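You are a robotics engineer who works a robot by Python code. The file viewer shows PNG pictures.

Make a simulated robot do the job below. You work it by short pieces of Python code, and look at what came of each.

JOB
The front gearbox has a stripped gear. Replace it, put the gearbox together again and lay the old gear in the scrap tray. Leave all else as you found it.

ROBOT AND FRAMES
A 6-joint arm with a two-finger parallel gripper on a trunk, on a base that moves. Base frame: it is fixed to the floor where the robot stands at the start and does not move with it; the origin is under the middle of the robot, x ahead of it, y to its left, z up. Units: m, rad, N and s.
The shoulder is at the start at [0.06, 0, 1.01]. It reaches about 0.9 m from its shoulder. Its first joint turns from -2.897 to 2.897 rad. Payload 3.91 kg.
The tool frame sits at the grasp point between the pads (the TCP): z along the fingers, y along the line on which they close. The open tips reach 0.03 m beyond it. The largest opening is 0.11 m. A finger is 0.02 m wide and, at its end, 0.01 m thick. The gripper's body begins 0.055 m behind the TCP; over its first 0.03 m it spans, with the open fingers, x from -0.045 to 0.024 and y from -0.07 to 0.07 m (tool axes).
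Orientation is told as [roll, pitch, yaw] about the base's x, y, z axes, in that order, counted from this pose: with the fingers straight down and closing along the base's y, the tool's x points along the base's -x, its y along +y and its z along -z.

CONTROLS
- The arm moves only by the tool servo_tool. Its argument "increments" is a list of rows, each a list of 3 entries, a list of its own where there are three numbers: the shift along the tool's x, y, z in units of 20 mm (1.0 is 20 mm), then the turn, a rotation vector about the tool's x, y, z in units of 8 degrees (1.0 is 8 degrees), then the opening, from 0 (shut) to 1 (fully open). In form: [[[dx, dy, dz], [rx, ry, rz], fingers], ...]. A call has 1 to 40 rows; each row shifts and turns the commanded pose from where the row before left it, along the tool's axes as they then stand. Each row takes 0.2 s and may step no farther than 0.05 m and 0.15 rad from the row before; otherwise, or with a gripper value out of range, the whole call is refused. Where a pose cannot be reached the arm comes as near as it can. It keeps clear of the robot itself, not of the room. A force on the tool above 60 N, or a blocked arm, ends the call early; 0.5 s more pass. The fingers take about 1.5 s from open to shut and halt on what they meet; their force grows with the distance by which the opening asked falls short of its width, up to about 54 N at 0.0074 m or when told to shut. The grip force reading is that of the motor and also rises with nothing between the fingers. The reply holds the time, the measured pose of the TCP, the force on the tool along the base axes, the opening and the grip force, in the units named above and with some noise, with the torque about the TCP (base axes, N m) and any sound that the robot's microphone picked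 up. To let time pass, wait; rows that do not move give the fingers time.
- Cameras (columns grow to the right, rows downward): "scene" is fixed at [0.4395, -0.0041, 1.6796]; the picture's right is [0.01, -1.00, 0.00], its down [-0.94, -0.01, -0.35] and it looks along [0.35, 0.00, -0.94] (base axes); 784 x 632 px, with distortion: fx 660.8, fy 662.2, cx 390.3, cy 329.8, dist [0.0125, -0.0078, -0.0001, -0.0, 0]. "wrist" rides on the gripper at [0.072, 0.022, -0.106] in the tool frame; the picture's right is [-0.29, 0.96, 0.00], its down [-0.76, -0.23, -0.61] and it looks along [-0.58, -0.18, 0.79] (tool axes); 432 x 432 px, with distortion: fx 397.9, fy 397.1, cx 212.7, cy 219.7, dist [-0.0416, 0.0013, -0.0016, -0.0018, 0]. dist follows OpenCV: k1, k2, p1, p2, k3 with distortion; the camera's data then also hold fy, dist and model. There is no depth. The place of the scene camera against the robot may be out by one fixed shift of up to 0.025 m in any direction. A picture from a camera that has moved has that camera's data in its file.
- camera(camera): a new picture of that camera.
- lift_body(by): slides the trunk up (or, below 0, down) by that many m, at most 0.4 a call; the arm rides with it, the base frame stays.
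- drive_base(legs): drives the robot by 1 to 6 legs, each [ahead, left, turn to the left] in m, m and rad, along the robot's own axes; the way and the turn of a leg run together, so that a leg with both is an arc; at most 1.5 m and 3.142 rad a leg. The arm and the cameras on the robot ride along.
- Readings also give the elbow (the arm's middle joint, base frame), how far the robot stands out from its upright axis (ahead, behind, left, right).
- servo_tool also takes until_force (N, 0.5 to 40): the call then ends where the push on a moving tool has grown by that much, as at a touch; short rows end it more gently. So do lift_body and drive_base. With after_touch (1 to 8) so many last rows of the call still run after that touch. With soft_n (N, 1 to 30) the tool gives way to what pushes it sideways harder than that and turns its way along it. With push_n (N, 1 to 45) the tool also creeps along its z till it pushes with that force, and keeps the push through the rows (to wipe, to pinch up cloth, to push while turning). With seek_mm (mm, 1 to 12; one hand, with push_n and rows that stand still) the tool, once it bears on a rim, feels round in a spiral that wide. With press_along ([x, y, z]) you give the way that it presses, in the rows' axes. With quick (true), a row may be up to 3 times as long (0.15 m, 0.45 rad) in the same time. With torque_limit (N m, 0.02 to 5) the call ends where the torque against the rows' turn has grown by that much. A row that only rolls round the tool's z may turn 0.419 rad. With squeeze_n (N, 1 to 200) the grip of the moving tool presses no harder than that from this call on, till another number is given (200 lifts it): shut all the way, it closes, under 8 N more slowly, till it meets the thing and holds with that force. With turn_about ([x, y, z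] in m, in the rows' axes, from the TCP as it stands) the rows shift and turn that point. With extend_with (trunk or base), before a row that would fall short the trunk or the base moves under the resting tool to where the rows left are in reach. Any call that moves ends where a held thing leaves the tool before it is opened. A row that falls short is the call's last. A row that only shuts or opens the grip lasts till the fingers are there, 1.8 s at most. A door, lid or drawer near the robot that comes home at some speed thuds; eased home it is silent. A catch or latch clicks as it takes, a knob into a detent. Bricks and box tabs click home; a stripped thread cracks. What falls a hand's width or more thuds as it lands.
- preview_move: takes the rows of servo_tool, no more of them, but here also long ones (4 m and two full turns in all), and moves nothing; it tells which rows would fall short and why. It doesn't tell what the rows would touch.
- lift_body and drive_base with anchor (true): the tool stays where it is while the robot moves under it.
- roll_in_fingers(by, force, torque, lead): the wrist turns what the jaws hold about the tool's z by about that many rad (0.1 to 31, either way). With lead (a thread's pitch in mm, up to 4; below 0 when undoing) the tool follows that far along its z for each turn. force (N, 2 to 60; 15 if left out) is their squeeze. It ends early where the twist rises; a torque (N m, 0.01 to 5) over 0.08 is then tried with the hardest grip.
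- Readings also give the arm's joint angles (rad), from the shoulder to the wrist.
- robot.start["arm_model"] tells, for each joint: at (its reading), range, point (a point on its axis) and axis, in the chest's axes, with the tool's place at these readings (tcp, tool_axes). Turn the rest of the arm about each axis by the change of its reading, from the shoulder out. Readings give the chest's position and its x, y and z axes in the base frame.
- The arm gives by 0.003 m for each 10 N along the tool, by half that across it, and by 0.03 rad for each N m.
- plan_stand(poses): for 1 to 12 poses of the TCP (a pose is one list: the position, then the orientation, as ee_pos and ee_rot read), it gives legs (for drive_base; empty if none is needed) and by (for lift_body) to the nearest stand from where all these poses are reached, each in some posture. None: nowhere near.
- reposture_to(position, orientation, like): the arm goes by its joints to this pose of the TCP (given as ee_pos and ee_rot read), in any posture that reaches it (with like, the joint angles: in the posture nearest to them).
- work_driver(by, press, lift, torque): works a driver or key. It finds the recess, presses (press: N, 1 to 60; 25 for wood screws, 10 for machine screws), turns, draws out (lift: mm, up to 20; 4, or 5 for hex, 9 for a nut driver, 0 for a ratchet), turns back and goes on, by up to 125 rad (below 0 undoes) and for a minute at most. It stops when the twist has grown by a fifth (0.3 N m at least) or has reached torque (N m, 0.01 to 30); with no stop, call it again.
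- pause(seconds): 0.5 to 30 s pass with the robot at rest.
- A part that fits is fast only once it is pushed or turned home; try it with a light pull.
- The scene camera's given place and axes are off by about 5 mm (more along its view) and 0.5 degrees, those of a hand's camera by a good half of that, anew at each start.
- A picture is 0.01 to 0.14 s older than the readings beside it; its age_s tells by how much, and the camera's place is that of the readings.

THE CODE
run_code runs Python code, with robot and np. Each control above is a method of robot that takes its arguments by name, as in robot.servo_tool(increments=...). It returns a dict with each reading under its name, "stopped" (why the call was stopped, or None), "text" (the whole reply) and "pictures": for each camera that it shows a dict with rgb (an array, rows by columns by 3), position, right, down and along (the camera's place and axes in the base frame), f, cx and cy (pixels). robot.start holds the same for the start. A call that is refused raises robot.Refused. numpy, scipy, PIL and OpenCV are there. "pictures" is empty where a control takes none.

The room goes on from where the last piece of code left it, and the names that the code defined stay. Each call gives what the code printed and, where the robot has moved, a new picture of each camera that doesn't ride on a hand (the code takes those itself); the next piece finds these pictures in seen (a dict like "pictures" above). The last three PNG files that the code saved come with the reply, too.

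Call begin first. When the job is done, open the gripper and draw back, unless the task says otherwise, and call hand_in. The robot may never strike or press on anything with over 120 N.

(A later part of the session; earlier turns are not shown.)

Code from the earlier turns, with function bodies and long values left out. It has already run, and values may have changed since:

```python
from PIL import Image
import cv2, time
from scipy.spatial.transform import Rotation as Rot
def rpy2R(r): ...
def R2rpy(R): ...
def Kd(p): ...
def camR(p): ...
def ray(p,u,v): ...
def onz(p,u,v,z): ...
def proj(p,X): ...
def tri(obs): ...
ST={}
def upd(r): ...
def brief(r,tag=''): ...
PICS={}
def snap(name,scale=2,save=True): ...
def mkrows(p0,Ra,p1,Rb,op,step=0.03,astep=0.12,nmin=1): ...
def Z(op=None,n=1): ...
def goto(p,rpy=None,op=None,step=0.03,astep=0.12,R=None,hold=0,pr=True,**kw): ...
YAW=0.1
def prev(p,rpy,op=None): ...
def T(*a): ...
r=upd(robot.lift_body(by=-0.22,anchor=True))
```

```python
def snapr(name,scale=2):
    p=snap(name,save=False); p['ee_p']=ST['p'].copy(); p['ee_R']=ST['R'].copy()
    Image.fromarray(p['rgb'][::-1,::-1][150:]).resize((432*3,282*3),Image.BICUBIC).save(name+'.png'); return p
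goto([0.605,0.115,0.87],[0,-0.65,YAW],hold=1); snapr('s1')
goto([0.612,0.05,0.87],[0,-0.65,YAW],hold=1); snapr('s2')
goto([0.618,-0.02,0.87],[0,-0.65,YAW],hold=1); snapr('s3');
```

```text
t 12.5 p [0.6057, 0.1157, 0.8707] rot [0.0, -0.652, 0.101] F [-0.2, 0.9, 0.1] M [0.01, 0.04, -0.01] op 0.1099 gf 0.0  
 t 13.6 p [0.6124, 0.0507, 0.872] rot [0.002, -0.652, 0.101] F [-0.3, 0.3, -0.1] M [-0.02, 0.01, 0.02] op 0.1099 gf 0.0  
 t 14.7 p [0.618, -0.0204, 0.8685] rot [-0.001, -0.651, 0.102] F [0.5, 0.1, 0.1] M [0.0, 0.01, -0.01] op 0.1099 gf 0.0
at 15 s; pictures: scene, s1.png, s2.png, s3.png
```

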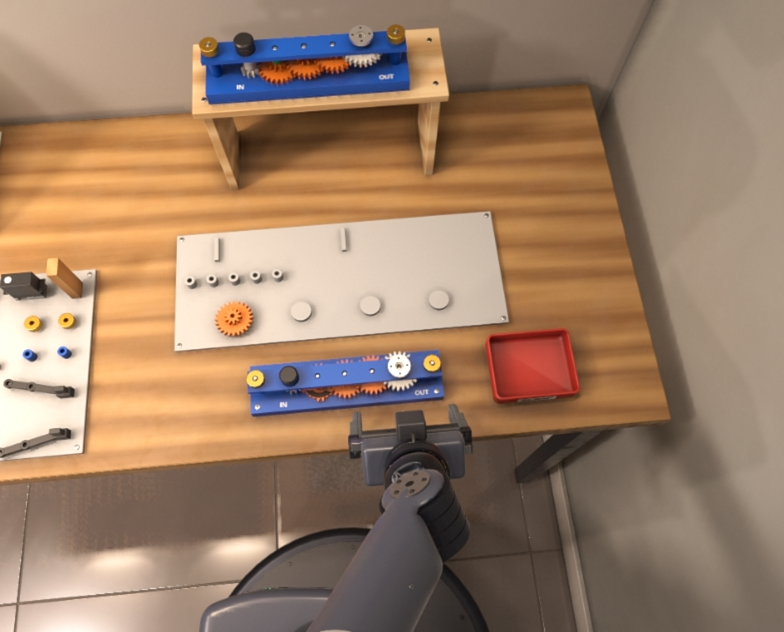

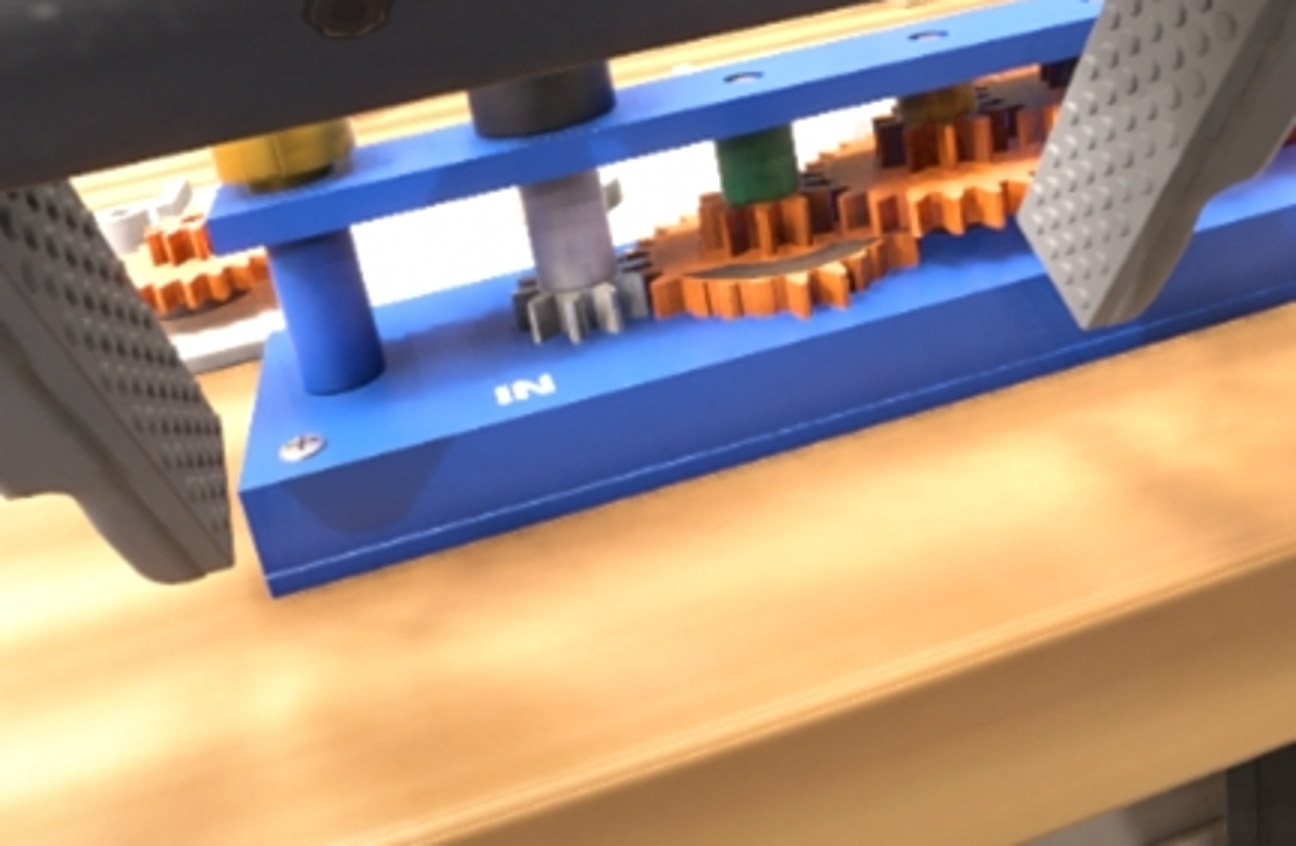

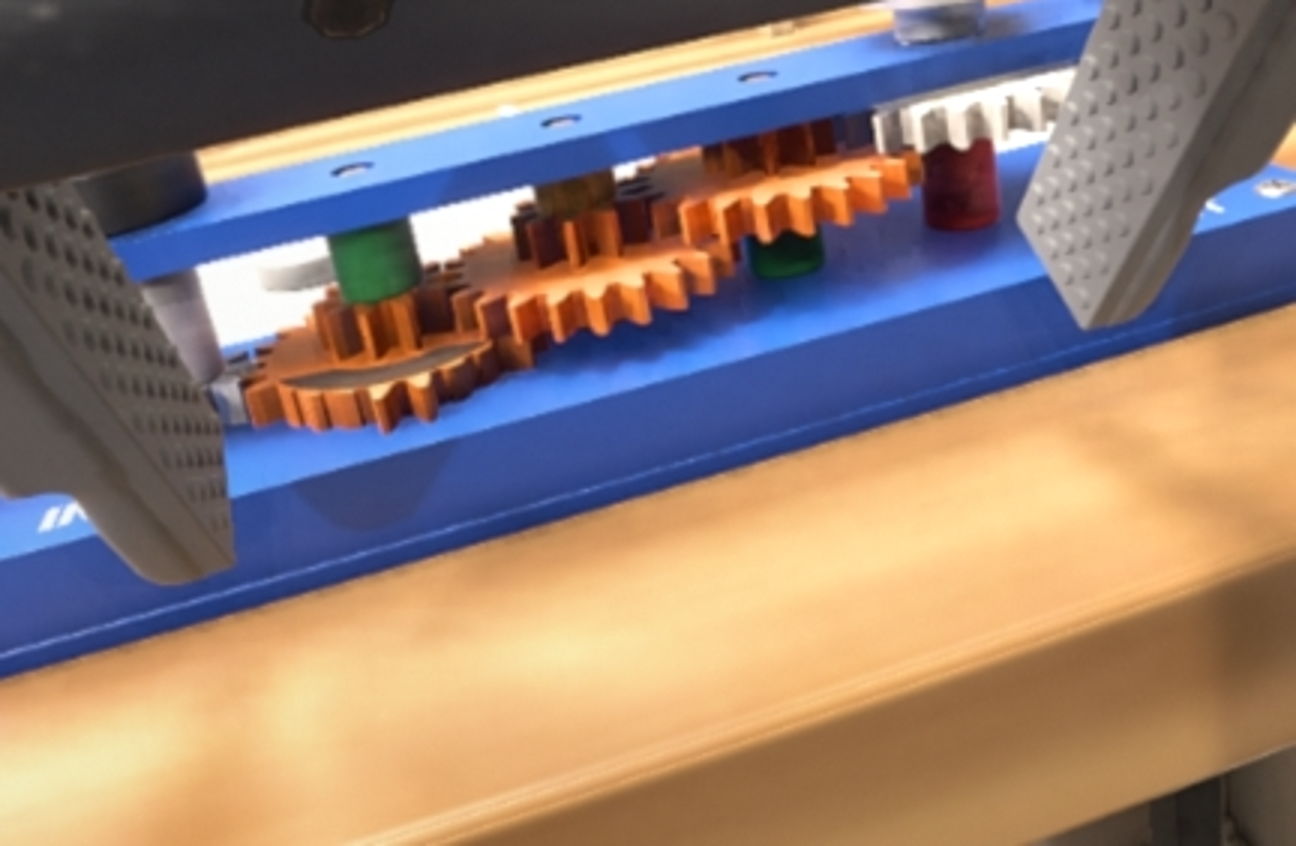

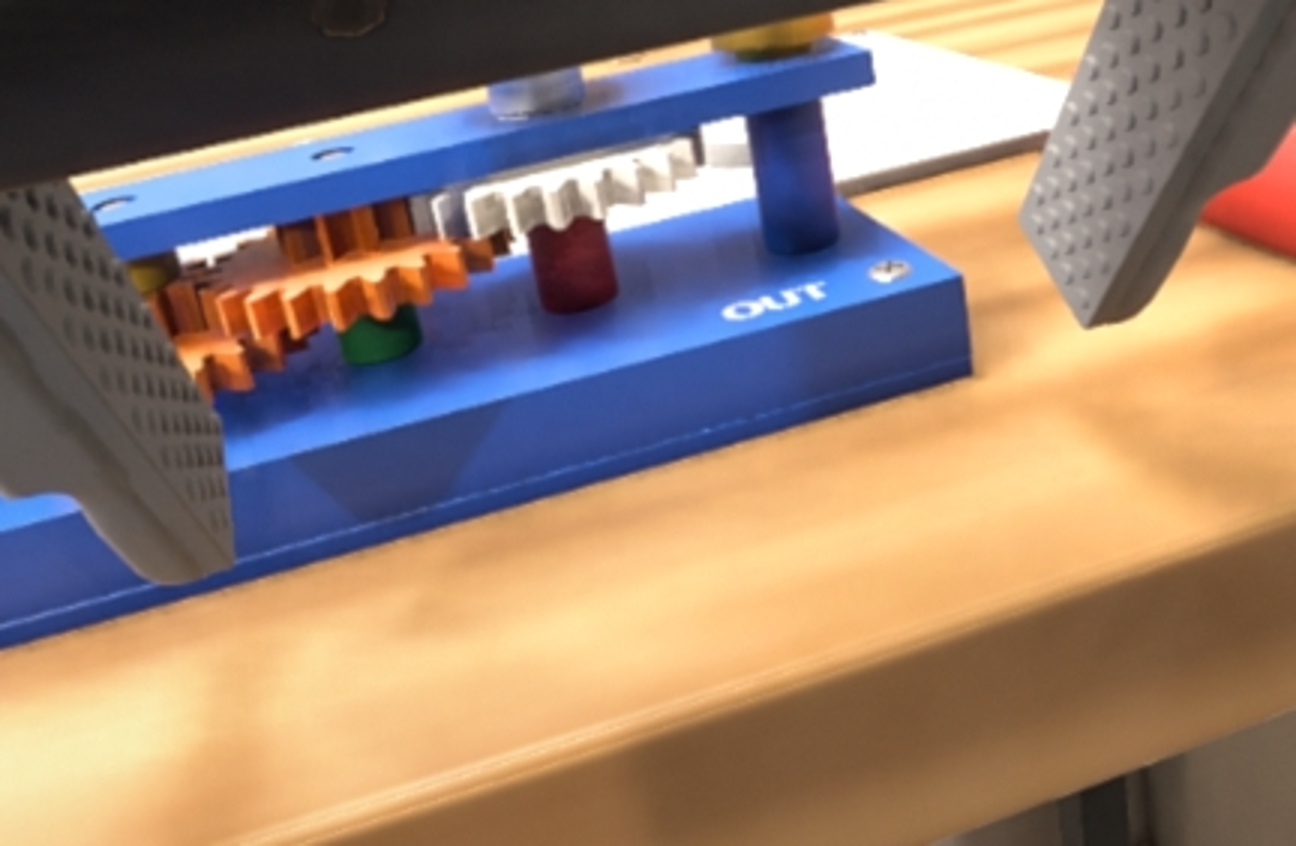

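```python
goto([0.62,0.0,0.95],[0,-0.3,YAW]); goto([0.68,0.06,0.96],[0,0,YAW],hold=1)
for i in range(6):
    r=robot.pause(seconds=0.5); w=robot.camera(camera='wrist')
    print(r['ee_pos'],r['ee_rot'],r['joint angles'],r['wrist_force'],w['pictures']['wrist']['position'],w['pictures']['wrist']['along'], w.keys() if i==0 else '')
for i in range(6):
    r=robot.servo_tool(increments=Z(n=2))
    print(r['ee_pos'],r['ee_rot'],r['joint angles'],r['wrist_force'])
print(r['text'])
```

```text
t 15.8 p [0.6194, 0.001, 0.9489] rot [-0.006, -0.297, 0.098] F [0.0, 0.2, 0.9] M [0.01, 0.0, 0.01] op 0.1099 gf 0.0  
 t 17.0 p [0.6805, 0.0585, 0.9586] rot [0.006, 0.001, 0.102] F [0.5, 0.6, -0.7] M [0.01, 0.01, -0.03] op 0.1099 gf 0.0  
[0.6808, 0.0589, 0.9584] [0.004, -0.001, 0.104] [0.037, 0.204, 0.0, 1.548, 0.005, 1.389, -0.14] [-0.3, 0.8, 0.5] [0.607  0.0721 1.0648] [ 0.5963 -0.1125 -0.7948] dict_keys(['stopped', 'text', 'taken', 'pictures'])
[0.6808, 0.0588, 0.9584] [0.004, -0.001, 0.104] [0.037, 0.204, 0.0, 1.548, 0.005, 1.389, -0.14] [0.6, -0.7, 1.1] [0.6069 0.072  1.0648] [ 0.5964 -0.1125 -0.7947] 
[0.6808, 0.0588, 0.9584] [0.004, -0.001, 0.104] [0.037, 0.204, 0.0, 1.548, 0.005, 1.389, -0.14] [0.2, -0.2, -0.2] [0.6069 0.072  1.0648] [ 0.5964 -0.1126 -0.7947] 
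[0.6808, 0.0588, 0.9584] [0.004, -0.001, 0.104] [0.037, 0.204, 0.0, 1.548, 0.005, 1.389, -0.14] [0.0, -0.6, -0.5] [0.6069 0.072  1.0648] [ 0.5964 -0.1126 -0.7947] 
[0.6808, 0.0589, 0.9584] [0.004, -0.001, 0.104] [0.037, 0.204, 0.0, 1.548, 0.005, 1.389, -0.14] [0.7, -1.1, -0.1] [0.6069 0.072  1.0648] [ 0.5964 -0.1125 -0.7947] 
[0.6808, 0.0588, 0.9584] [0.004, -0.001, 0.104] [0.037, 0.204, 0.0, 1.548, 0.005, 1.389, -0.14] [0.2, -0.1, -0.1] [0.6069 0.072  1.0648] [ 0.5964 -0.1126 -0.7947] 
[0.6808, 0.0588, 0.9584] [0.004, -0.001, 0.104] [0.037, 0.204, 0.0, 1.548, 0.005, 1.389, -0.14] [-0.6, -0.4, 0.5]
[0.6808, 0.0588, 0.9584] [0.004, -0.001, 0.104] [0.037, 0.204, 0.0, 1.548, 0.005, 1.389, -0.14] [-0.3, 0.2, -0.5]
[0.6808, 0.0588, 0.9584] [0.004, -0.001, 0.104] [0.037, 0.204, 0.0, 1.548, 0.005, 1.389, -0.14] [-1.0, 0.0, 0.4]
[0.6808, 0.0588, 0.9584] [0.004, -0.001, 0.104] [0.037, 0.204, 0.0, 1.548, 0.005, 1.389, -0.14] [-0.8, -0.5, 1.1]
[0.6808, 0.0588, 0.9584] [0.004, -0.001, 0.104] [0.037, 0.204, 0.0, 1.548, 0.005, 1.389, -0.14] [0.3, -0.1, -1.0]
[0.6808, 0.0588, 0.9584] [0.004, -0.001, 0.104] [0.037, 0.204, 0.0, 1.548, 0.005, 1.389, -0.14] [-0.2, -0.1, 0.0]
time: 23.0
ee_pos: [0.6808, 0.0588, 0.9584]
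ee_rot: [0.004, -0.001, 0.104]
wrist_force: [-0.2, -0.1, 0.0]
mean force: [-0.04, -0.57, 0.38]
moment: [-0.01, -0.04, 0.03]
opening: 0.1099
finger_force: 0.0
joint angles: [0.037, 0.204, 0.0, 1.548, 0.005, 1.389, -0.14]
elbow: [0.3582, 0.0687, 1.256]
joints allow a turn about the tool's z of: [3.142, -2.793]
trunk travel left (down, up): [-0.33, 0.26]
robot x, y, heading: [0.2505, 0.0716, -0.002]
stands out: [0.476, 0.296, 0.296, 0.296]
chest position: [0.252, 0.0709, 0.892]
chest axes: [[1.0, 0.0001, -0.0004], [-0.0001, 1.0, -0.0004], [0.0004, 0.0004, 1.0]]
at 23 s; pictures: scene
```

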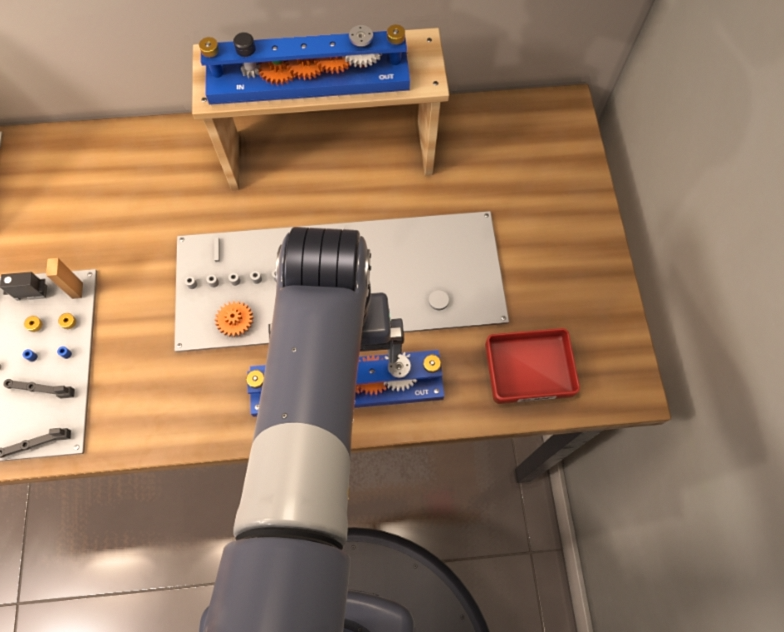

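```python
upd(r)
def err(p,R): 
    return (np.array(p)-ST['p']), Rot.from_matrix(R@ST['R'].T).as_rotvec()
tp=np.array([0.68,0.06,0.96]);tR=rpy2R([0,0,YAW])
for i in range(5):
    goto(tp,R=tR,hold=1,pr=False); e=err(tp,tR); print((e[0]*1000).round(1),(e[1]*1000).round(1),ST['r']['time'])
print('small steps')
for d in [[0.0005,0,0]]*3+[[-0.0005,0,0]]*3+[[0,0.0005,0]]*3+[[0,-0.0005,0]]*3+[[0,0,0.0005]]*3+[[0,0,-0.0005]]*3:
    p0=ST['p'].copy(); goto(p0+d,hold=1,pr=False); print(d,((ST['p']-p0)*1000).round(1),ST['r']['ee_rot'])
```

```text
[-0.8  1.5 -1.5] [-6.  -0.6  6. ] 23.6
[ 0.5 -2.9  2. ] [ 4.2 -1.6 -2. ] 24.2
[ 0.8  1.2 -1.5] [ 2.   0.2 -2. ] 24.9
[-1.6 -0.8  0.2] [ 4.2 -1.6 -2. ] 25.6
[-0.4  1.1  0.1] [-3.9 -1.4  7. ] 26.2
small steps
[0.0005, 0, 0] [0.  0.1 0.1] [0.004, -0.001, 0.096]
[0.0005, 0, 0] [ 0.  -0.6  0. ] [0.005, -0.001, 0.093]
[0.0005, 0, 0] [-0.1  0.1  0. ] [0.004, 0.0, 0.095]
[-0.0005, 0, 0] [ 0.  -0.1  0. ] [0.004, 0.0, 0.095]
[-0.0005, 0, 0] [-1.1  1.5  0.4] [0.004, 0.0, 0.093]
[-0.0005, 0, 0] [ 0.9 -1.2  0.2] [0.004, 0.002, 0.094]
[0, 0.0005, 0] [ 0.3  0.4 -0.3] [0.003, 0.001, 0.092]
[0, 0.0005, 0] [-1.8  0.7 -0.9] [0.003, 0.003, 0.092]
[0, 0.0005, 0] [0.2 0.  0. ] [0.004, 0.0, 0.095]
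[0, -0.0005, 0] [0. 0. 0.] [0.004, 0.0, 0.095]
[0, -0.0005, 0] [0. 0. 0.] [0.004, 0.0, 0.095]
[0, -0.0005, 0] [ 0.3 -0.1  1.6] [0.004, 0.0, 0.095]
[0, 0, 0.0005] [-0.1  0.  -0.1] [0.004, 0.0, 0.095]
[0, 0, 0.0005] [-0.9 -0.4  0. ] [0.003, 0.001, 0.092]
[0, 0, 0.0005] [ 0.5 -0.1  0.9] [0.004, -0.002, 0.095]
[0, 0, -0.0005] [ 0.   0.  -0.1] [0.004, -0.002, 0.095]
[0, 0, -0.0005] [-0.1  0.1 -0.3] [0.004, -0.002, 0.095]
[0, 0, -0.0005] [ 0.4  0.4 -0.3] [0.004, -0.002, 0.095]
at 36 s; pictures: scene
```

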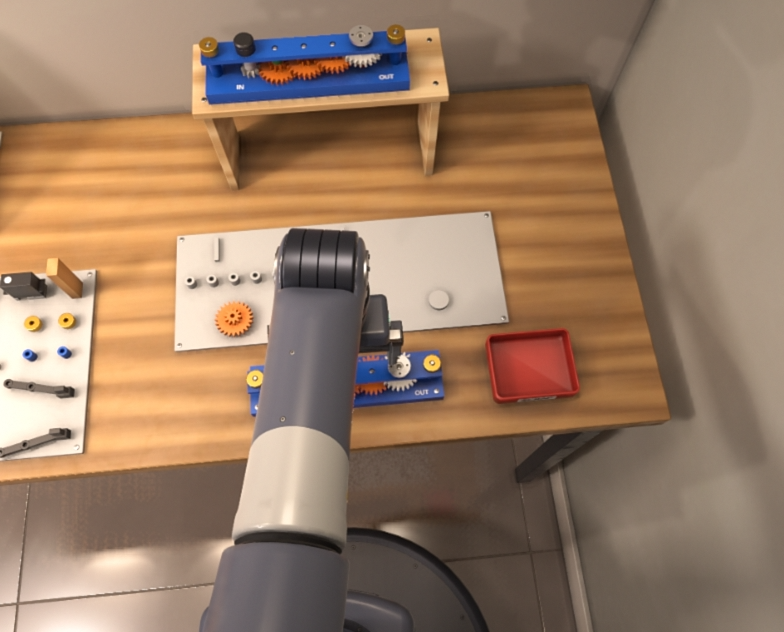

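```python
def stepw(d,rv=(0,0,0),n=1,hold=1,**kw):
    R=ST['R']
    rows=[[(R.T@np.array(d)/n/0.02).tolist(),(R.T@np.array(rv)/n/np.radians(8)).tolist(),float(ST['op'])] for _ in range(n)]+Z(n=hold)
    return upd(robot.servo_tool(increments=rows,**kw))
for d in [[0,0.0004,0]]*10+[[0,-0.0004,0]]*10+[[0.001,0,0]]*6+[[-0.001,0,0]]*6:
    r=stepw(d,hold=0); print(d,r['ee_pos'],r['ee_rot'],r['joint angles'],r['chest position'],r['time'])
```

```text
[0, 0.0004, 0] [0.6789, 0.0597, 0.9611] [0.004, -0.002, 0.095] [0.035, 0.197, 0.0, 1.55, 0.003, 1.396, -0.129] [0.2519, 0.0709, 0.892] 36.6
[0, 0.0004, 0] [0.6797, 0.0593, 0.9602] [0.005, 0.001, 0.093] [0.033, 0.197, 0.0, 1.55, 0.003, 1.396, -0.127] [0.2519, 0.0709, 0.892] 37.0
[0, 0.0004, 0] [0.6789, 0.061, 0.9599] [0.004, 0.002, 0.094] [0.031, 0.195, 0.0, 1.552, 0.003, 1.395, -0.126] [0.2519, 0.0709, 0.892] 37.3
[0, 0.0004, 0] [0.6792, 0.0614, 0.9596] [0.004, 0.001, 0.091] [0.031, 0.197, 0.0, 1.552, 0.003, 1.393, -0.126] [0.2519, 0.0709, 0.892] 37.7
[0, 0.0004, 0] [0.6793, 0.0615, 0.9596] [0.004, 0.001, 0.093] [0.031, 0.197, 0.0, 1.552, 0.003, 1.393, -0.126] [0.2519, 0.0709, 0.892] 37.9
[0, 0.0004, 0] [0.677, 0.0613, 0.9613] [0.004, 0.003, 0.093] [0.028, 0.195, 0.0, 1.553, 0.003, 1.395, -0.122] [0.2519, 0.0709, 0.892] 38.6
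[0, 0.0004, 0] [0.6772, 0.0612, 0.9614] [0.004, 0.001, 0.093] [0.028, 0.195, 0.0, 1.552, 0.003, 1.395, -0.122] [0.2519, 0.0709, 0.892] 38.8
[0, 0.0004, 0] [0.6774, 0.0615, 0.961] [0.004, 0.003, 0.093] [0.028, 0.197, 0.0, 1.552, 0.003, 1.393, -0.122] [0.2519, 0.0709, 0.892] 39.2
[0, 0.0004, 0] [0.6791, 0.0624, 0.9611] [0.004, 0.001, 0.093] [0.026, 0.197, 0.0, 1.552, 0.003, 1.395, -0.12] [0.2519, 0.0709, 0.892] 39.8
[0, 0.0004, 0] [0.6788, 0.0627, 0.9609] [0.004, 0.001, 0.093] [0.024, 0.195, 0.0, 1.552, 0.003, 1.395, -0.119] [0.2519, 0.0709, 0.892] 40.1
[0, -0.0004, 0] [0.6788, 0.0626, 0.9609] [0.004, 0.001, 0.093] [0.024, 0.195, 0.0, 1.552, 0.003, 1.395, -0.119] [0.2519, 0.0709, 0.892] 40.4
[0, -0.0004, 0] [0.6788, 0.0626, 0.9609] [0.004, 0.001, 0.093] [0.024, 0.195, 0.0, 1.552, 0.003, 1.395, -0.119] [0.2519, 0.0709, 0.892] 40.7
[0, -0.0004, 0] [0.6791, 0.062, 0.9606] [0.004, 0.001, 0.093] [0.026, 0.197, 0.0, 1.552, 0.003, 1.393, -0.12] [0.252, 0.0709, 0.892] 41.1
[0, -0.0004, 0] [0.6792, 0.0619, 0.9606] [0.004, 0.001, 0.093] [0.026, 0.197, 0.0, 1.552, 0.003, 1.393, -0.12] [0.2519, 0.0709, 0.892] 41.4
[0, -0.0004, 0] [0.6791, 0.062, 0.9606] [0.004, 0.001, 0.093] [0.026, 0.197, 0.0, 1.552, 0.003, 1.393, -0.12] [0.2519, 0.0709, 0.892] 41.7
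[0, -0.0004, 0] [0.6778, 0.0605, 0.9607] [0.004, 0.003, 0.093] [0.03, 0.197, 0.0, 1.552, 0.003, 1.395, -0.124] [0.252, 0.0709, 0.892] 42.4
[0, -0.0004, 0] [0.6778, 0.0604, 0.9608] [0.004, 0.001, 0.093] [0.031, 0.195, 0.0, 1.552, 0.003, 1.395, -0.124] [0.2519, 0.0709, 0.892] 42.6
[0, -0.0004, 0] [0.6793, 0.0597, 0.9604] [0.004, 0.001, 0.093] [0.031, 0.197, 0.0, 1.552, 0.003, 1.395, -0.126] [0.252, 0.0709, 0.892] 43.0
[0, -0.0004, 0] [0.6793, 0.0597, 0.9605] [0.004, 0.001, 0.093] [0.031, 0.197, 0.0, 1.552, 0.003, 1.393, -0.126] [0.2519, 0.0709, 0.892] 43.3
[0, -0.0004, 0] [0.679, 0.0591, 0.9609] [0.004, 0.001, 0.093] [0.033, 0.197, 0.0, 1.548, 0.003, 1.396, -0.127] [0.252, 0.0709, 0.892] 43.8
[0.001, 0, 0] [0.6799, 0.0588, 0.9608] [0.004, 0.003, 0.093] [0.035, 0.199, 0.0, 1.548, 0.003, 1.395, -0.129] [0.252, 0.0709, 0.892] 44.3
[0.001, 0, 0] [0.6816, 0.0596, 0.9606] [0.004, 0.001, 0.093] [0.035, 0.204, 0.0, 1.545, 0.003, 1.395, -0.129] [0.252, 0.0709, 0.892] 44.8
[0.001, 0, 0] [0.6819, 0.0591, 0.9604] [0.004, 0.001, 0.093] [0.035, 0.206, 0.0, 1.541, 0.003, 1.396, -0.129] [0.252, 0.0709, 0.892] 45.9
[0.001, 0, 0] [0.682, 0.0582, 0.9612] [0.004, 0.003, 0.093] [0.037, 0.206, 0.0, 1.541, 0.003, 1.395, -0.131] [0.252, 0.0709, 0.892] 46.3
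[0.001, 0, 0] [0.6835, 0.0585, 0.9595] [0.004, 0.0, 0.094] [0.035, 0.211, 0.0, 1.538, 0.003, 1.395, -0.129] [0.252, 0.0709, 0.892] 46.8
[0.001, 0, 0] [0.6836, 0.0578, 0.9606] [0.004, 0.003, 0.094] [0.037, 0.211, 0.0, 1.534, 0.003, 1.396, -0.131] [0.2519, 0.0709, 0.892] 47.5
[-0.001, 0, 0] [0.6831, 0.0593, 0.9597] [0.004, 0.001, 0.094] [0.035, 0.211, 0.0, 1.538, 0.003, 1.395, -0.129] [0.2519, 0.0709, 0.892] 48.0
[-0.001, 0, 0] [0.6823, 0.0583, 0.9598] [0.004, 0.001, 0.094] [0.035, 0.208, 0.0, 1.539, 0.003, 1.395, -0.129] [0.252, 0.0709, 0.892] 48.7
[-0.001, 0, 0] [0.6821, 0.0582, 0.9602] [0.004, 0.0, 0.092] [0.035, 0.206, 0.0, 1.543, 0.003, 1.395, -0.129] [0.2519, 0.0709, 0.892] 49.1
[-0.001, 0, 0] [0.6797, 0.0583, 0.9604] [0.004, 0.001, 0.095] [0.037, 0.201, 0.0, 1.546, 0.003, 1.396, -0.131] [0.2519, 0.0709, 0.892] 49.8
[-0.001, 0, 0] [0.6802, 0.0595, 0.9604] [0.004, 0.003, 0.095] [0.035, 0.201, 0.0, 1.548, 0.003, 1.395, -0.129] [0.2519, 0.0709, 0.892] 50.3
[-0.001, 0, 0] [0.6783, 0.0598, 0.9603] [0.006, 0.003, 0.093] [0.037, 0.195, 0.0, 1.552, 0.003, 1.395, -0.129] [0.2519, 0.0709, 0.892] 51.0
at 51 s; pictures: scene
```

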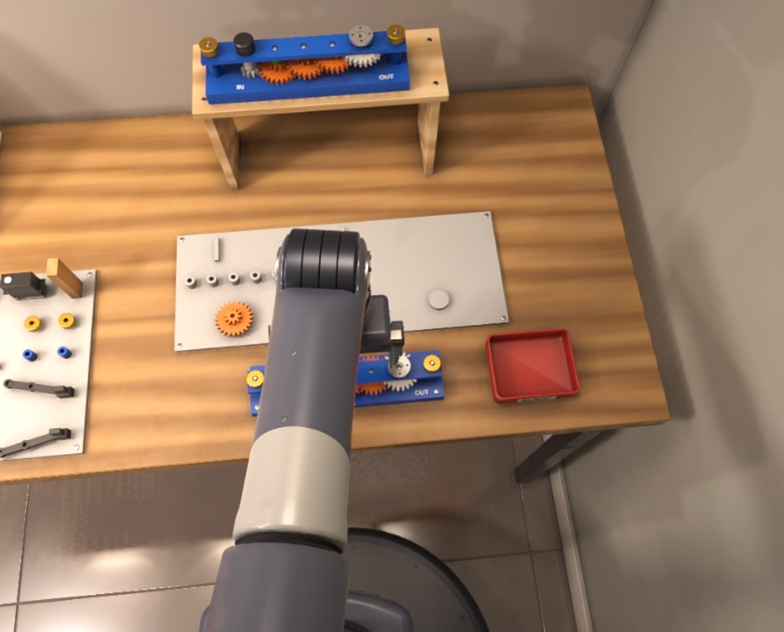

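```python
def gray(p): return cv2.cvtColor(p['rgb'],cv2.COLOR_RGB2GRAY).astype(np.float32)
def shift(g0,g1,box):
    x0,y0,x1,y1=box
    M=np.array([[1,0,x0],[0,1,y0]],np.float32)
    cc,M=cv2.findTransformECC(g0[y0:y1,x0:x1],g1,M,cv2.MOTION_TRANSLATION,(3,100,1e-6),None,3)
    return M[0,2]-x0,M[1,2]-y0
p0=snap('t0'); g0=gray(p0); c=np.zeros(3)
X=np.array([0.679,0.058,0.870]); uv=proj(p0,X)[0]; print(uv)
box=(int(uv[0])-25,int(uv[1])-14,int(uv[0])+25,int(uv[1])+14)
P0=onz(p0,uv[0],uv[1],0.870)
for d in [[0,0.0004,0]]*6+[[0,-0.0004,0]]*6+[[0.0004,0,0]]*6+[[-0.0004,0,0]]*6:
    r=stepw(d,hold=2); c+=d
    p=snap('t',save=False); sx,sy=shift(g0,gray(p),box)
    print((c*1000).round(1), 'img',((P0-onz(p0,uv[0]+sx,uv[1]+sy,0.870))*1000).round(2)[:2],r['ee_pos'],r['joint angles'])
```

```text
[212.16171935 104.85085314]
[0.  0.4 0. ] img [-0.13  0.37] [0.6783, 0.0599, 0.9603] [0.035, 0.195, 0.0, 1.552, 0.003, 1.395, -0.129]
[0.  0.8 0. ] img [-0.14  0.39] [0.6784, 0.0599, 0.9603] [0.035, 0.195, 0.0, 1.552, 0.003, 1.395, -0.129]
[0.  1.2 0. ] img [0.09 1.82] [0.6782, 0.0605, 0.9604] [0.031, 0.197, 0.0, 1.552, 0.003, 1.395, -0.126]
[0.  1.6 0. ] img [0.05 1.8 ] [0.6782, 0.0604, 0.9604] [0.031, 0.197, 0.0, 1.552, 0.003, 1.395, -0.126]
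[0. 2. 0.] img [-0.35  2.4 ] [0.6776, 0.0615, 0.9607] [0.03, 0.195, 0.0, 1.552, 0.003, 1.395, -0.124]
[0.  2.4 0. ] img [-0.11  2.53] [0.6778, 0.0615, 0.9608] [0.03, 0.195, 0.0, 1.552, 0.003, 1.395, -0.124]
[0. 2. 0.] img [-0.16  2.51] [0.6778, 0.0615, 0.9608] [0.03, 0.195, 0.0, 1.552, 0.003, 1.395, -0.124]
[0.  1.6 0. ] img [-0.14  2.52] [0.6778, 0.0615, 0.9608] [0.03, 0.195, 0.0, 1.552, 0.003, 1.395, -0.124]
[0.  1.2 0. ] img [-0.94  1.85] [0.6772, 0.0608, 0.9605] [0.031, 0.194, 0.0, 1.555, 0.003, 1.393, -0.126]
[0.  0.8 0. ] img [-0.09  0.86] [0.6782, 0.0592, 0.9612] [0.035, 0.195, 0.0, 1.552, 0.003, 1.396, -0.129]
[0.  0.4 0. ] img [-0.19  0.98] [0.6781, 0.0592, 0.9612] [0.035, 0.195, 0.0, 1.552, 0.003, 1.395, -0.127]
[0. 0. 0.] img [0.02 0.29] [0.6786, 0.059, 0.9597] [0.037, 0.195, 0.0, 1.552, 0.003, 1.395, -0.129]
[0.4 0.  0. ] img [-0.03  0.37] [0.6786, 0.059, 0.9597] [0.035, 0.195, 0.0, 1.552, 0.003, 1.395, -0.129]
[0.8 0.  0. ] img [-0.04  0.37] [0.6786, 0.059, 0.9597] [0.035, 0.195, 0.0, 1.552, 0.003, 1.395, -0.129]
[1.2 0.  0. ] img [ 0.92 -0.  ] [0.678, 0.0584, 0.962] [0.037, 0.197, 0.0, 1.548, 0.003, 1.396, -0.131]
[1.6 0.  0. ] img [ 1.14 -0.57] [0.6789, 0.0581, 0.9609] [0.038, 0.199, 0.0, 1.548, 0.003, 1.395, -0.133]
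[2. 0. 0.] img [ 1.35 -0.17] [0.6793, 0.0585, 0.9606] [0.037, 0.201, 0.0, 1.548, 0.003, 1.395, -0.131]
[2.4 0.  0. ] img [2.05 0.06] [0.6806, 0.0573, 0.9601] [0.037, 0.201, 0.0, 1.545, 0.003, 1.396, -0.129]
[2. 0. 0.] img [1.97 0.05] [0.6805, 0.0573, 0.9601] [0.037, 0.201, 0.0, 1.545, 0.003, 1.396, -0.129]
[1.6 0.  0. ] img [1.97 0.09] [0.6805, 0.0573, 0.9601] [0.037, 0.201, 0.0, 1.545, 0.003, 1.396, -0.129]
[1.2 0.  0. ] img [1.21 0.61] [0.6798, 0.0594, 0.9607] [0.035, 0.199, 0.0, 1.548, 0.003, 1.395, -0.129]
[0.8 0.  0. ] img [ 0.43 -0.04] [0.6793, 0.0584, 0.9595] [0.037, 0.197, 0.0, 1.55, 0.003, 1.395, -0.131]
[0.4 0.  0. ] img [ 0.51 -0.05] [0.6793, 0.0585, 0.9596] [0.037, 0.197, 0.0, 1.55, 0.003, 1.395, -0.131]
[0. 0. 0.] img [ 0.49 -0.05] [0.6793, 0.0585, 0.9595] [0.037, 0.197, 0.0, 1.55, 0.003, 1.395, -0.131]
at 68 s; pictures: scene, t0.png
```

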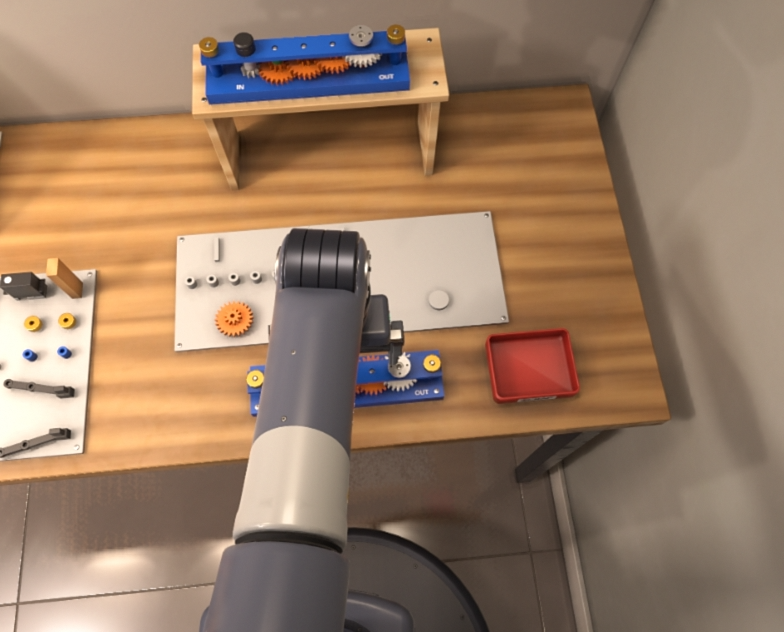

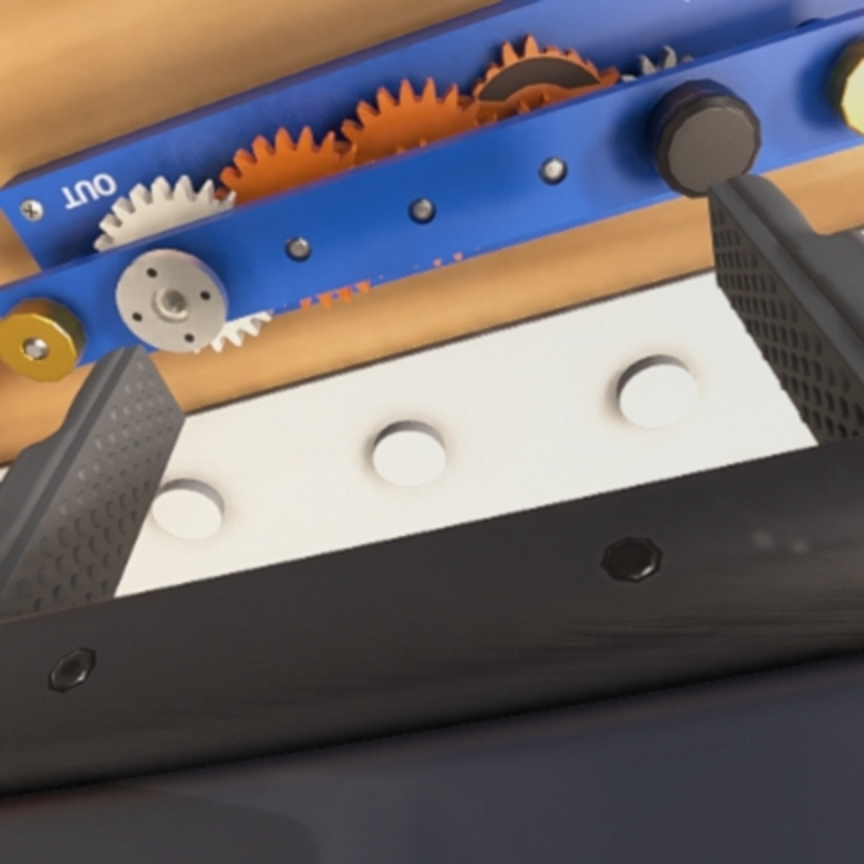

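```python
LOG=[]
class C: pass
C.p=ST['p'].copy(); C.R=rpy2R([0,0.002,0.097]); C.n=1; C.op=1.0
def sync(r,n=1):
    C.p=np.array(r['ee_pos'],float); C.R=rpy2R(r['ee_rot']); C.n=n
def filt(r):
    C.n=min(C.n+1,12); g=1.0/C.n
    C.p=C.p+g*(np.array(r['ee_pos'])-C.p)
    C.R=Rot.from_rotvec(g*Rot.from_matrix(rpy2R(r['ee_rot'])@C.R.T).as_rotvec()).as_matrix()@C.R
def apply_rows(rows):
    for d,rv,o in rows:
        C.p=C.p+C.R@(np.array(d)*0.02); C.R=C.R@Rot.from_rotvec(np.array(rv)*np.radians(8)).as_matrix(); C.op=o
def run(rows,free=True,pr=True,tag='',**kw):
    while rows:
        ch=rows[:40]; rows=rows[40:]
        r=upd(robot.servo_tool(increments=ch,**kw)); LOG.append(r)
        apply_rows(ch)
        if r['stopped'] or any(k in kw for k in('soft_n','push_n')): sync(r)
        elif free: filt(r)
        if r['stopped']: break
    if pr: brief(r,tag)
    return r
def ZZ(n=1,op=None): return [[[0,0,0],[0,0,0],float(C.op if op is None else op)] for _ in range(n)]
def go(p=None,yaw=None,rpy=None,op=None,step=0.03,astep=0.14,hold=1,free=True,pr=True,R=None,**kw):
    if p is None: p=C.p
    p=np.array([C.p[i] if p[i] is None else p[i] for i in range(3)],float)
    Rb=R if R is not None else (rpy2R(rpy) if rpy is not None else (rpy2R([0,0,yaw]) if yaw is not None else C.R))
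    o=C.op if op is None else op
    y0=R2rpy(C.R)[2]; y1=R2rpy(Rb)[2]
    if abs(y1-y0)>2.5:   # never wrap through the back
        Rm=rpy2R([0,0,(y0+y1)/2]); pm=(C.p+p)/2
        rows=mkrows(C.p,C.R,pm,Rm,o,step,astep)+mkrows(pm,Rm,p,Rb,o,step,astep)
    else: rows=mkrows(C.p,C.R,p,Rb,o,step,astep)
    return run(rows+ZZ(hold,o),free=free,pr=pr,**kw)
def shot(name,save=False,scale=2):
    p=snap(name,scale=scale,save=save); p['Cp']=C.p.copy(); p['CR']=C.R.copy(); p['r']={k:v for k,v in ST['r'].items() if k!='pictures'}
    return p
FL=np.array([0.6864,-0.0102,0.881])
views=[(0.1,0.05,0,0),(0.1,0.11,0.0,0.03),(0.8,0.06,0.01,-0.02),(1.6,0.05,0,0),(1.6,0.12,-0.02,0.0),(2.3,0.06,0,0.015),(2.8,0.05,0,0),(2.8,0.10,0.02,-0.02),
       (0.1,0.08,-0.025,-0.02),(-0.7,0.06,0.015,0),(-1.5,0.05,0,0),(-1.5,0.11,0.03,0),(-2.1,0.07,0,-0.02),(-2.55,0.05,0,0),(-0.5,0.1,-0.02,0.02),(0.1,0.05,0.02,0.0)]
tiles=[]
for i,(yw,h,dx,dy) in enumerate(views):
    r=go(FL+[dx,dy,h],yaw=yw,hold=2,pr=False)
    print(i,r['stopped'],((ST['p']-C.p)*1000).round(1),r['ee_rot'],r['joint angles'])
    p=shot('k%d'%i); tiles.append(p['rgb'][:300])
    if r['stopped']: break
Image.fromarray(np.vstack([np.hstack(tiles[i*4:i*4+4]) for i in range(4)])).save('a.png')
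```

```text
0 None [-0.5  0.1  1. ] [0.002, 0.0, 0.094] [0.218, 0.262, 0.0, 1.564, 0.005, 1.318, -0.312]
1 None [-1.2  0.9 -0.1] [0.002, -0.008, 0.103] [0.138, 0.199, 0.0, 1.456, 0.003, 1.48, -0.241]
2 None [-0.4 -0.8 -0.1] [0.004, -0.002, 0.803] [0.262, 0.295, 0.0, 1.494, 0.005, 1.354, -1.066]
3 None [-0.1  0.4 -0.2] [0.002, -0.004, 1.602] [0.216, 0.265, 0.0, 1.564, 0.003, 1.312, -1.819]
4 None [ 0.  -0.9  0.7] [0.001, -0.001, 1.598] [0.229, 0.166, 0.0, 1.459, 0.003, 1.517, -1.827]
5 None [-0.5  0.3 -0.4] [-0.002, -0.002, 2.298] [0.176, 0.246, 0.0, 1.553, 0.003, 1.34, -2.473]
6 None [ 0.6 -0.5 -0.5] [0.003, 0.005, 2.804] [0.211, 0.264, 0.0, 1.567, -0.002, 1.307, -3.016]
7 None [ -9.3  12.  -22.3] [0.002, 0.004, 2.79] [0.225, 0.271, 0.0, 1.478, -0.002, 1.389, -3.012]
8 None [ -8.5  10.4 -20.6] [-0.011, -0.003, 0.089] [0.253, 0.173, 0.0, 1.649, -0.009, 1.312, -0.34]
9 None [ -5.7   8.8 -18.5] [-0.008, -0.004, -0.707] [0.18, 0.291, 0.0, 1.566, -0.009, 1.285, 0.529]
10 None [ -4.7   7.  -18.2] [-0.001, -0.003, -1.505] [0.192, 0.265, 0.0, 1.627, -0.003, 1.25, 1.316]
11 None [ -6.    7.1 -15.3] [-0.003, -0.003, -1.504] [0.18, 0.29, 0.0, 1.401, -0.003, 1.454, 1.325]
12 None [ -5.3   7.1 -14.2] [0.004, -0.002, -2.108] [0.248, 0.251, 0.0, 1.569, -0.002, 1.319, 1.859]
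13 None [ -4.8   7.8 -14.1] [0.005, -0.004, -2.55] [0.194, 0.262, 0.0, 1.616, -0.005, 1.265, 2.36]
14 None [ -4.2   6.3 -12.7] [-0.001, -0.007, -0.506] [0.152, 0.155, 0.0, 1.578, -0.003, 1.403, 0.356]
15 None [ -2.7   5.3 -13.7] [-0.001, 0.006, 0.093] [0.19, 0.318, 0.0, 1.541, -0.003, 1.286, -0.281]
at 95 s; pictures: scene, a.png
```

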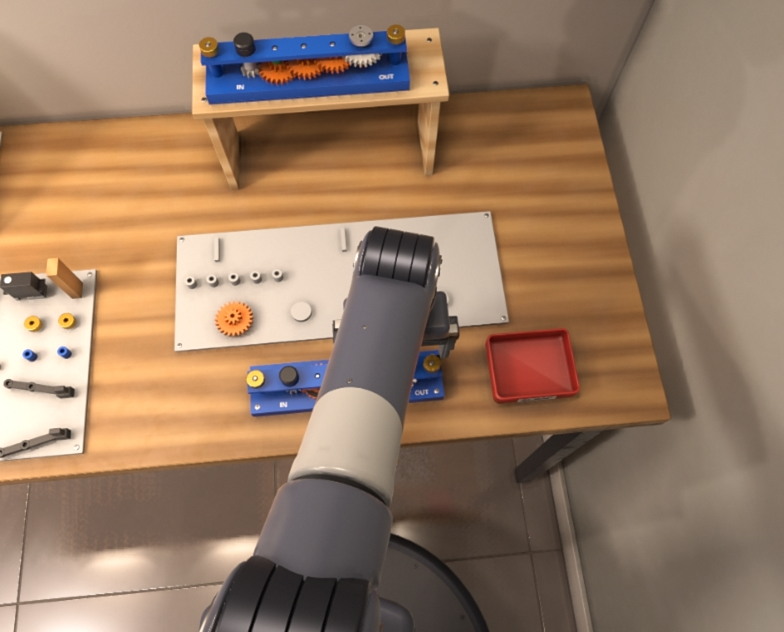

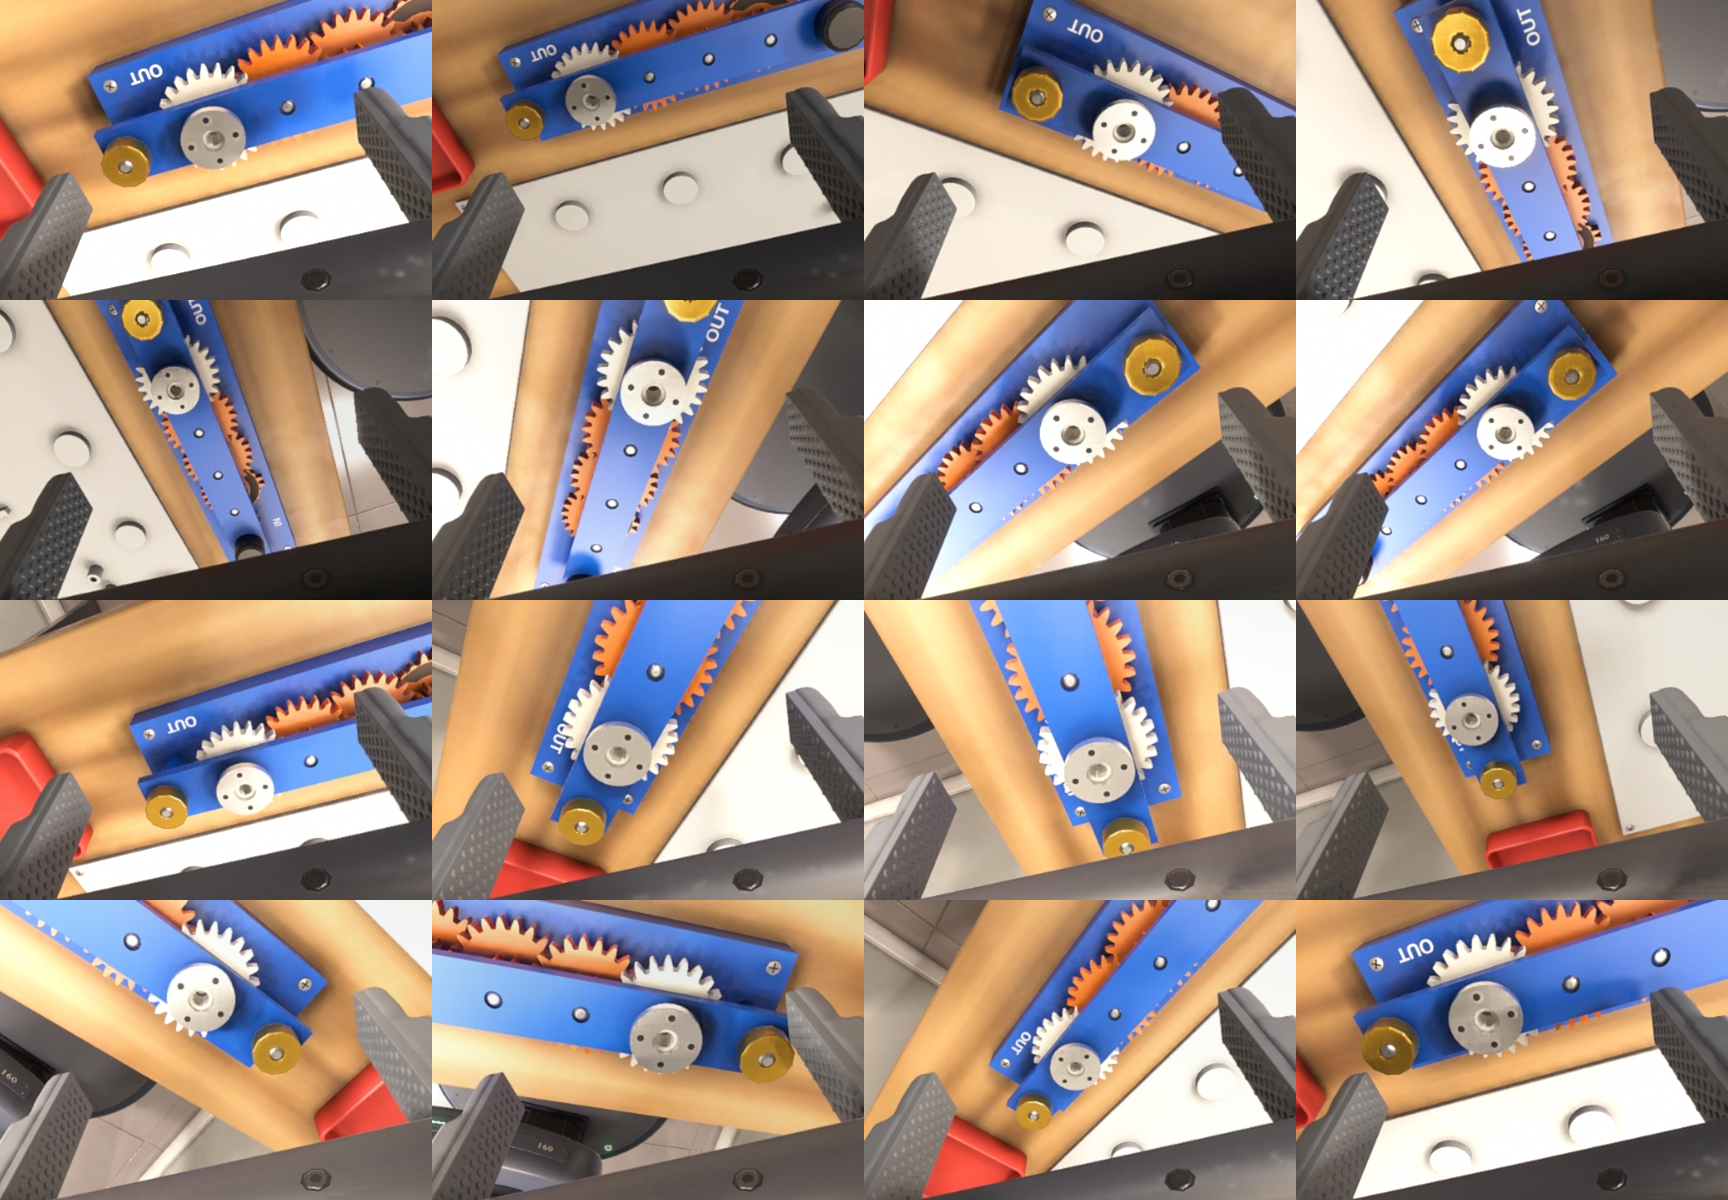

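```python
print(LOG[7]['text']); print([ (r['wrist_force'],r['ee_pos'][2]) for r in LOG[7:]])
sync(ST['r'])
class Halt(Exception): pass
def run(rows,free=True,pr=True,tag='',**kw):
    while rows:
        ch=rows[:40]; rows=rows[40:]
        r=upd(robot.servo_tool(increments=ch,**kw)); LOG.append(r)
        apply_rows(ch)
        dev=np.linalg.norm(ST['p']-C.p); adev=np.linalg.norm(Rot.from_matrix(ST['R']@C.R.T).as_rotvec())
        special=any(k in kw for k in('soft_n','push_n'))
        if r['stopped'] or special: 
            sync(r)
            if r['stopped'] and not special and not any(k in kw for k in('until_force','torque_limit')):
                print(r['text']); raise Halt('stopped')
        elif 'short' in r['text'] or (free and (dev>0.004 or adev>0.025)):
            print(r['text'],dev,adev); sync(r); raise Halt('deviation')
        elif free: filt(r)
        if r['stopped']: break
    if pr: brief(r,tag)
    return r
go([None,None,0.96],yaw=0.1)
from scipy.optimize import least_squares
from scipy import ndimage as ndi
def darkblob(p,uv,rad):
    g=gray(p); x,y=uv
    for it in range(4):
        yy,xx=np.mgrid[0:432,0:432]; d=np.hypot(xx-x,yy-y); m=d<rad
        bg=np.percentile(g[m],75); w=np.clip(bg-g-0.25*(bg-g[m].min()),0,None)*m
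        x,y=(w*xx).sum()/w.sum(),(w*yy).sum()/w.sum()
    return np.array([x,y])
cen=[(213,138),(591,101),(1124,131),(1502,137),(175,390),(654,393),(1073,433),(1505,433),(245,790),(617,754),(1099,770),(1470,720),(201,998),(666,1041),(1074,1068),(1486,1018)]
obs=[]
ang=0.1+np.arange(4)*np.pi/2
H0=FL+0.0082*np.c_[np.cos(ang),np.sin(ang),0*ang]
tiles=[]
for i,c in enumerate(cen):
    p=PICS['k%d'%i]; c=np.array(c)-[432*(i%4),300*(i//4)]
    uv=proj(p,H0); uv=uv-uv.mean(0)+c
    rad=np.linalg.norm(uv[0]-uv[2])/2*0.30
    q=np.array([darkblob(p,u,rad) for u in uv]); obs.append((p,q))
    t=cv2.resize(p['rgb'][c[1]-45:c[1]+45,c[0]-45:c[0]+45],None,fx=4,fy=4,interpolation=cv2.INTER_CUBIC)
    for a in q: cv2.circle(t,tuple(((a-c+45.5)*4).astype(int).tolist()),2,(255,0,0),-1)
    tiles.append(t)
Image.fromarray(np.vstack([np.hstack(tiles[i*4:i*4+4]) for i in range(4)])).save('a.png')
```

```text
time: 78.1
ee_pos: [0.6959, -0.0167, 0.9559]
ee_rot: [0.002, 0.004, 2.79]
wrist_force: [0.0, 0.0, 0.6]
moment: [0.03, -0.03, 0.0]
opening: 0.1099
finger_force: 0.1
joint angles: [0.225, 0.271, 0.0, 1.478, -0.002, 1.389, -3.012]
elbow: [0.3767, 0.0568, 1.2506]
out of reach, approached as far as the arm can: row 2 (row 2: joint 6 at its end (1 is at the shoulder); short by 0.029 m and 0.017 rad)
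joints allow a turn about the tool's z of: [5.934, 0.0]
trunk travel left (down, up): [-0.33, 0.26]
robot x, y, heading: [0.2505, 0.0716, -0.002]
stands out: [0.53, 0.296, 0.296, 0.296]
chest position: [0.252, 0.0708, 0.892]
chest axes: [[1.0, 0.0001, -0.0005], [-0.0001, 1.0, -0.0003], [0.0005, 0.0003, 1.0]]
[([0.0, 0.0, 0.6], 0.9559), ([0.0, 0.5, 0.0], 0.9381), ([0.7, 0.2, 0.1], 0.9206), ([-0.9, -0.5, 0.5], 0.9112), ([-0.5, -0.6, 0.7], 0.9743), ([0.3, 0.7, 0.1], 0.9355), ([-0.2, -0.1, 0.2], 0.9156), ([-0.3, -0.4, 0.2], 0.9671), ([0.0, 1.0, 0.2], 0.9161)]
 t 96.0 p [0.7022, -0.0043, 0.9619] rot [-0.005, -0.003, 0.102] F [-0.4, -0.5, -0.4] M [-0.01, 0.0, -0.01] op 0.1099 gf 0.1
at 96 s; pictures: scene, a.png
```

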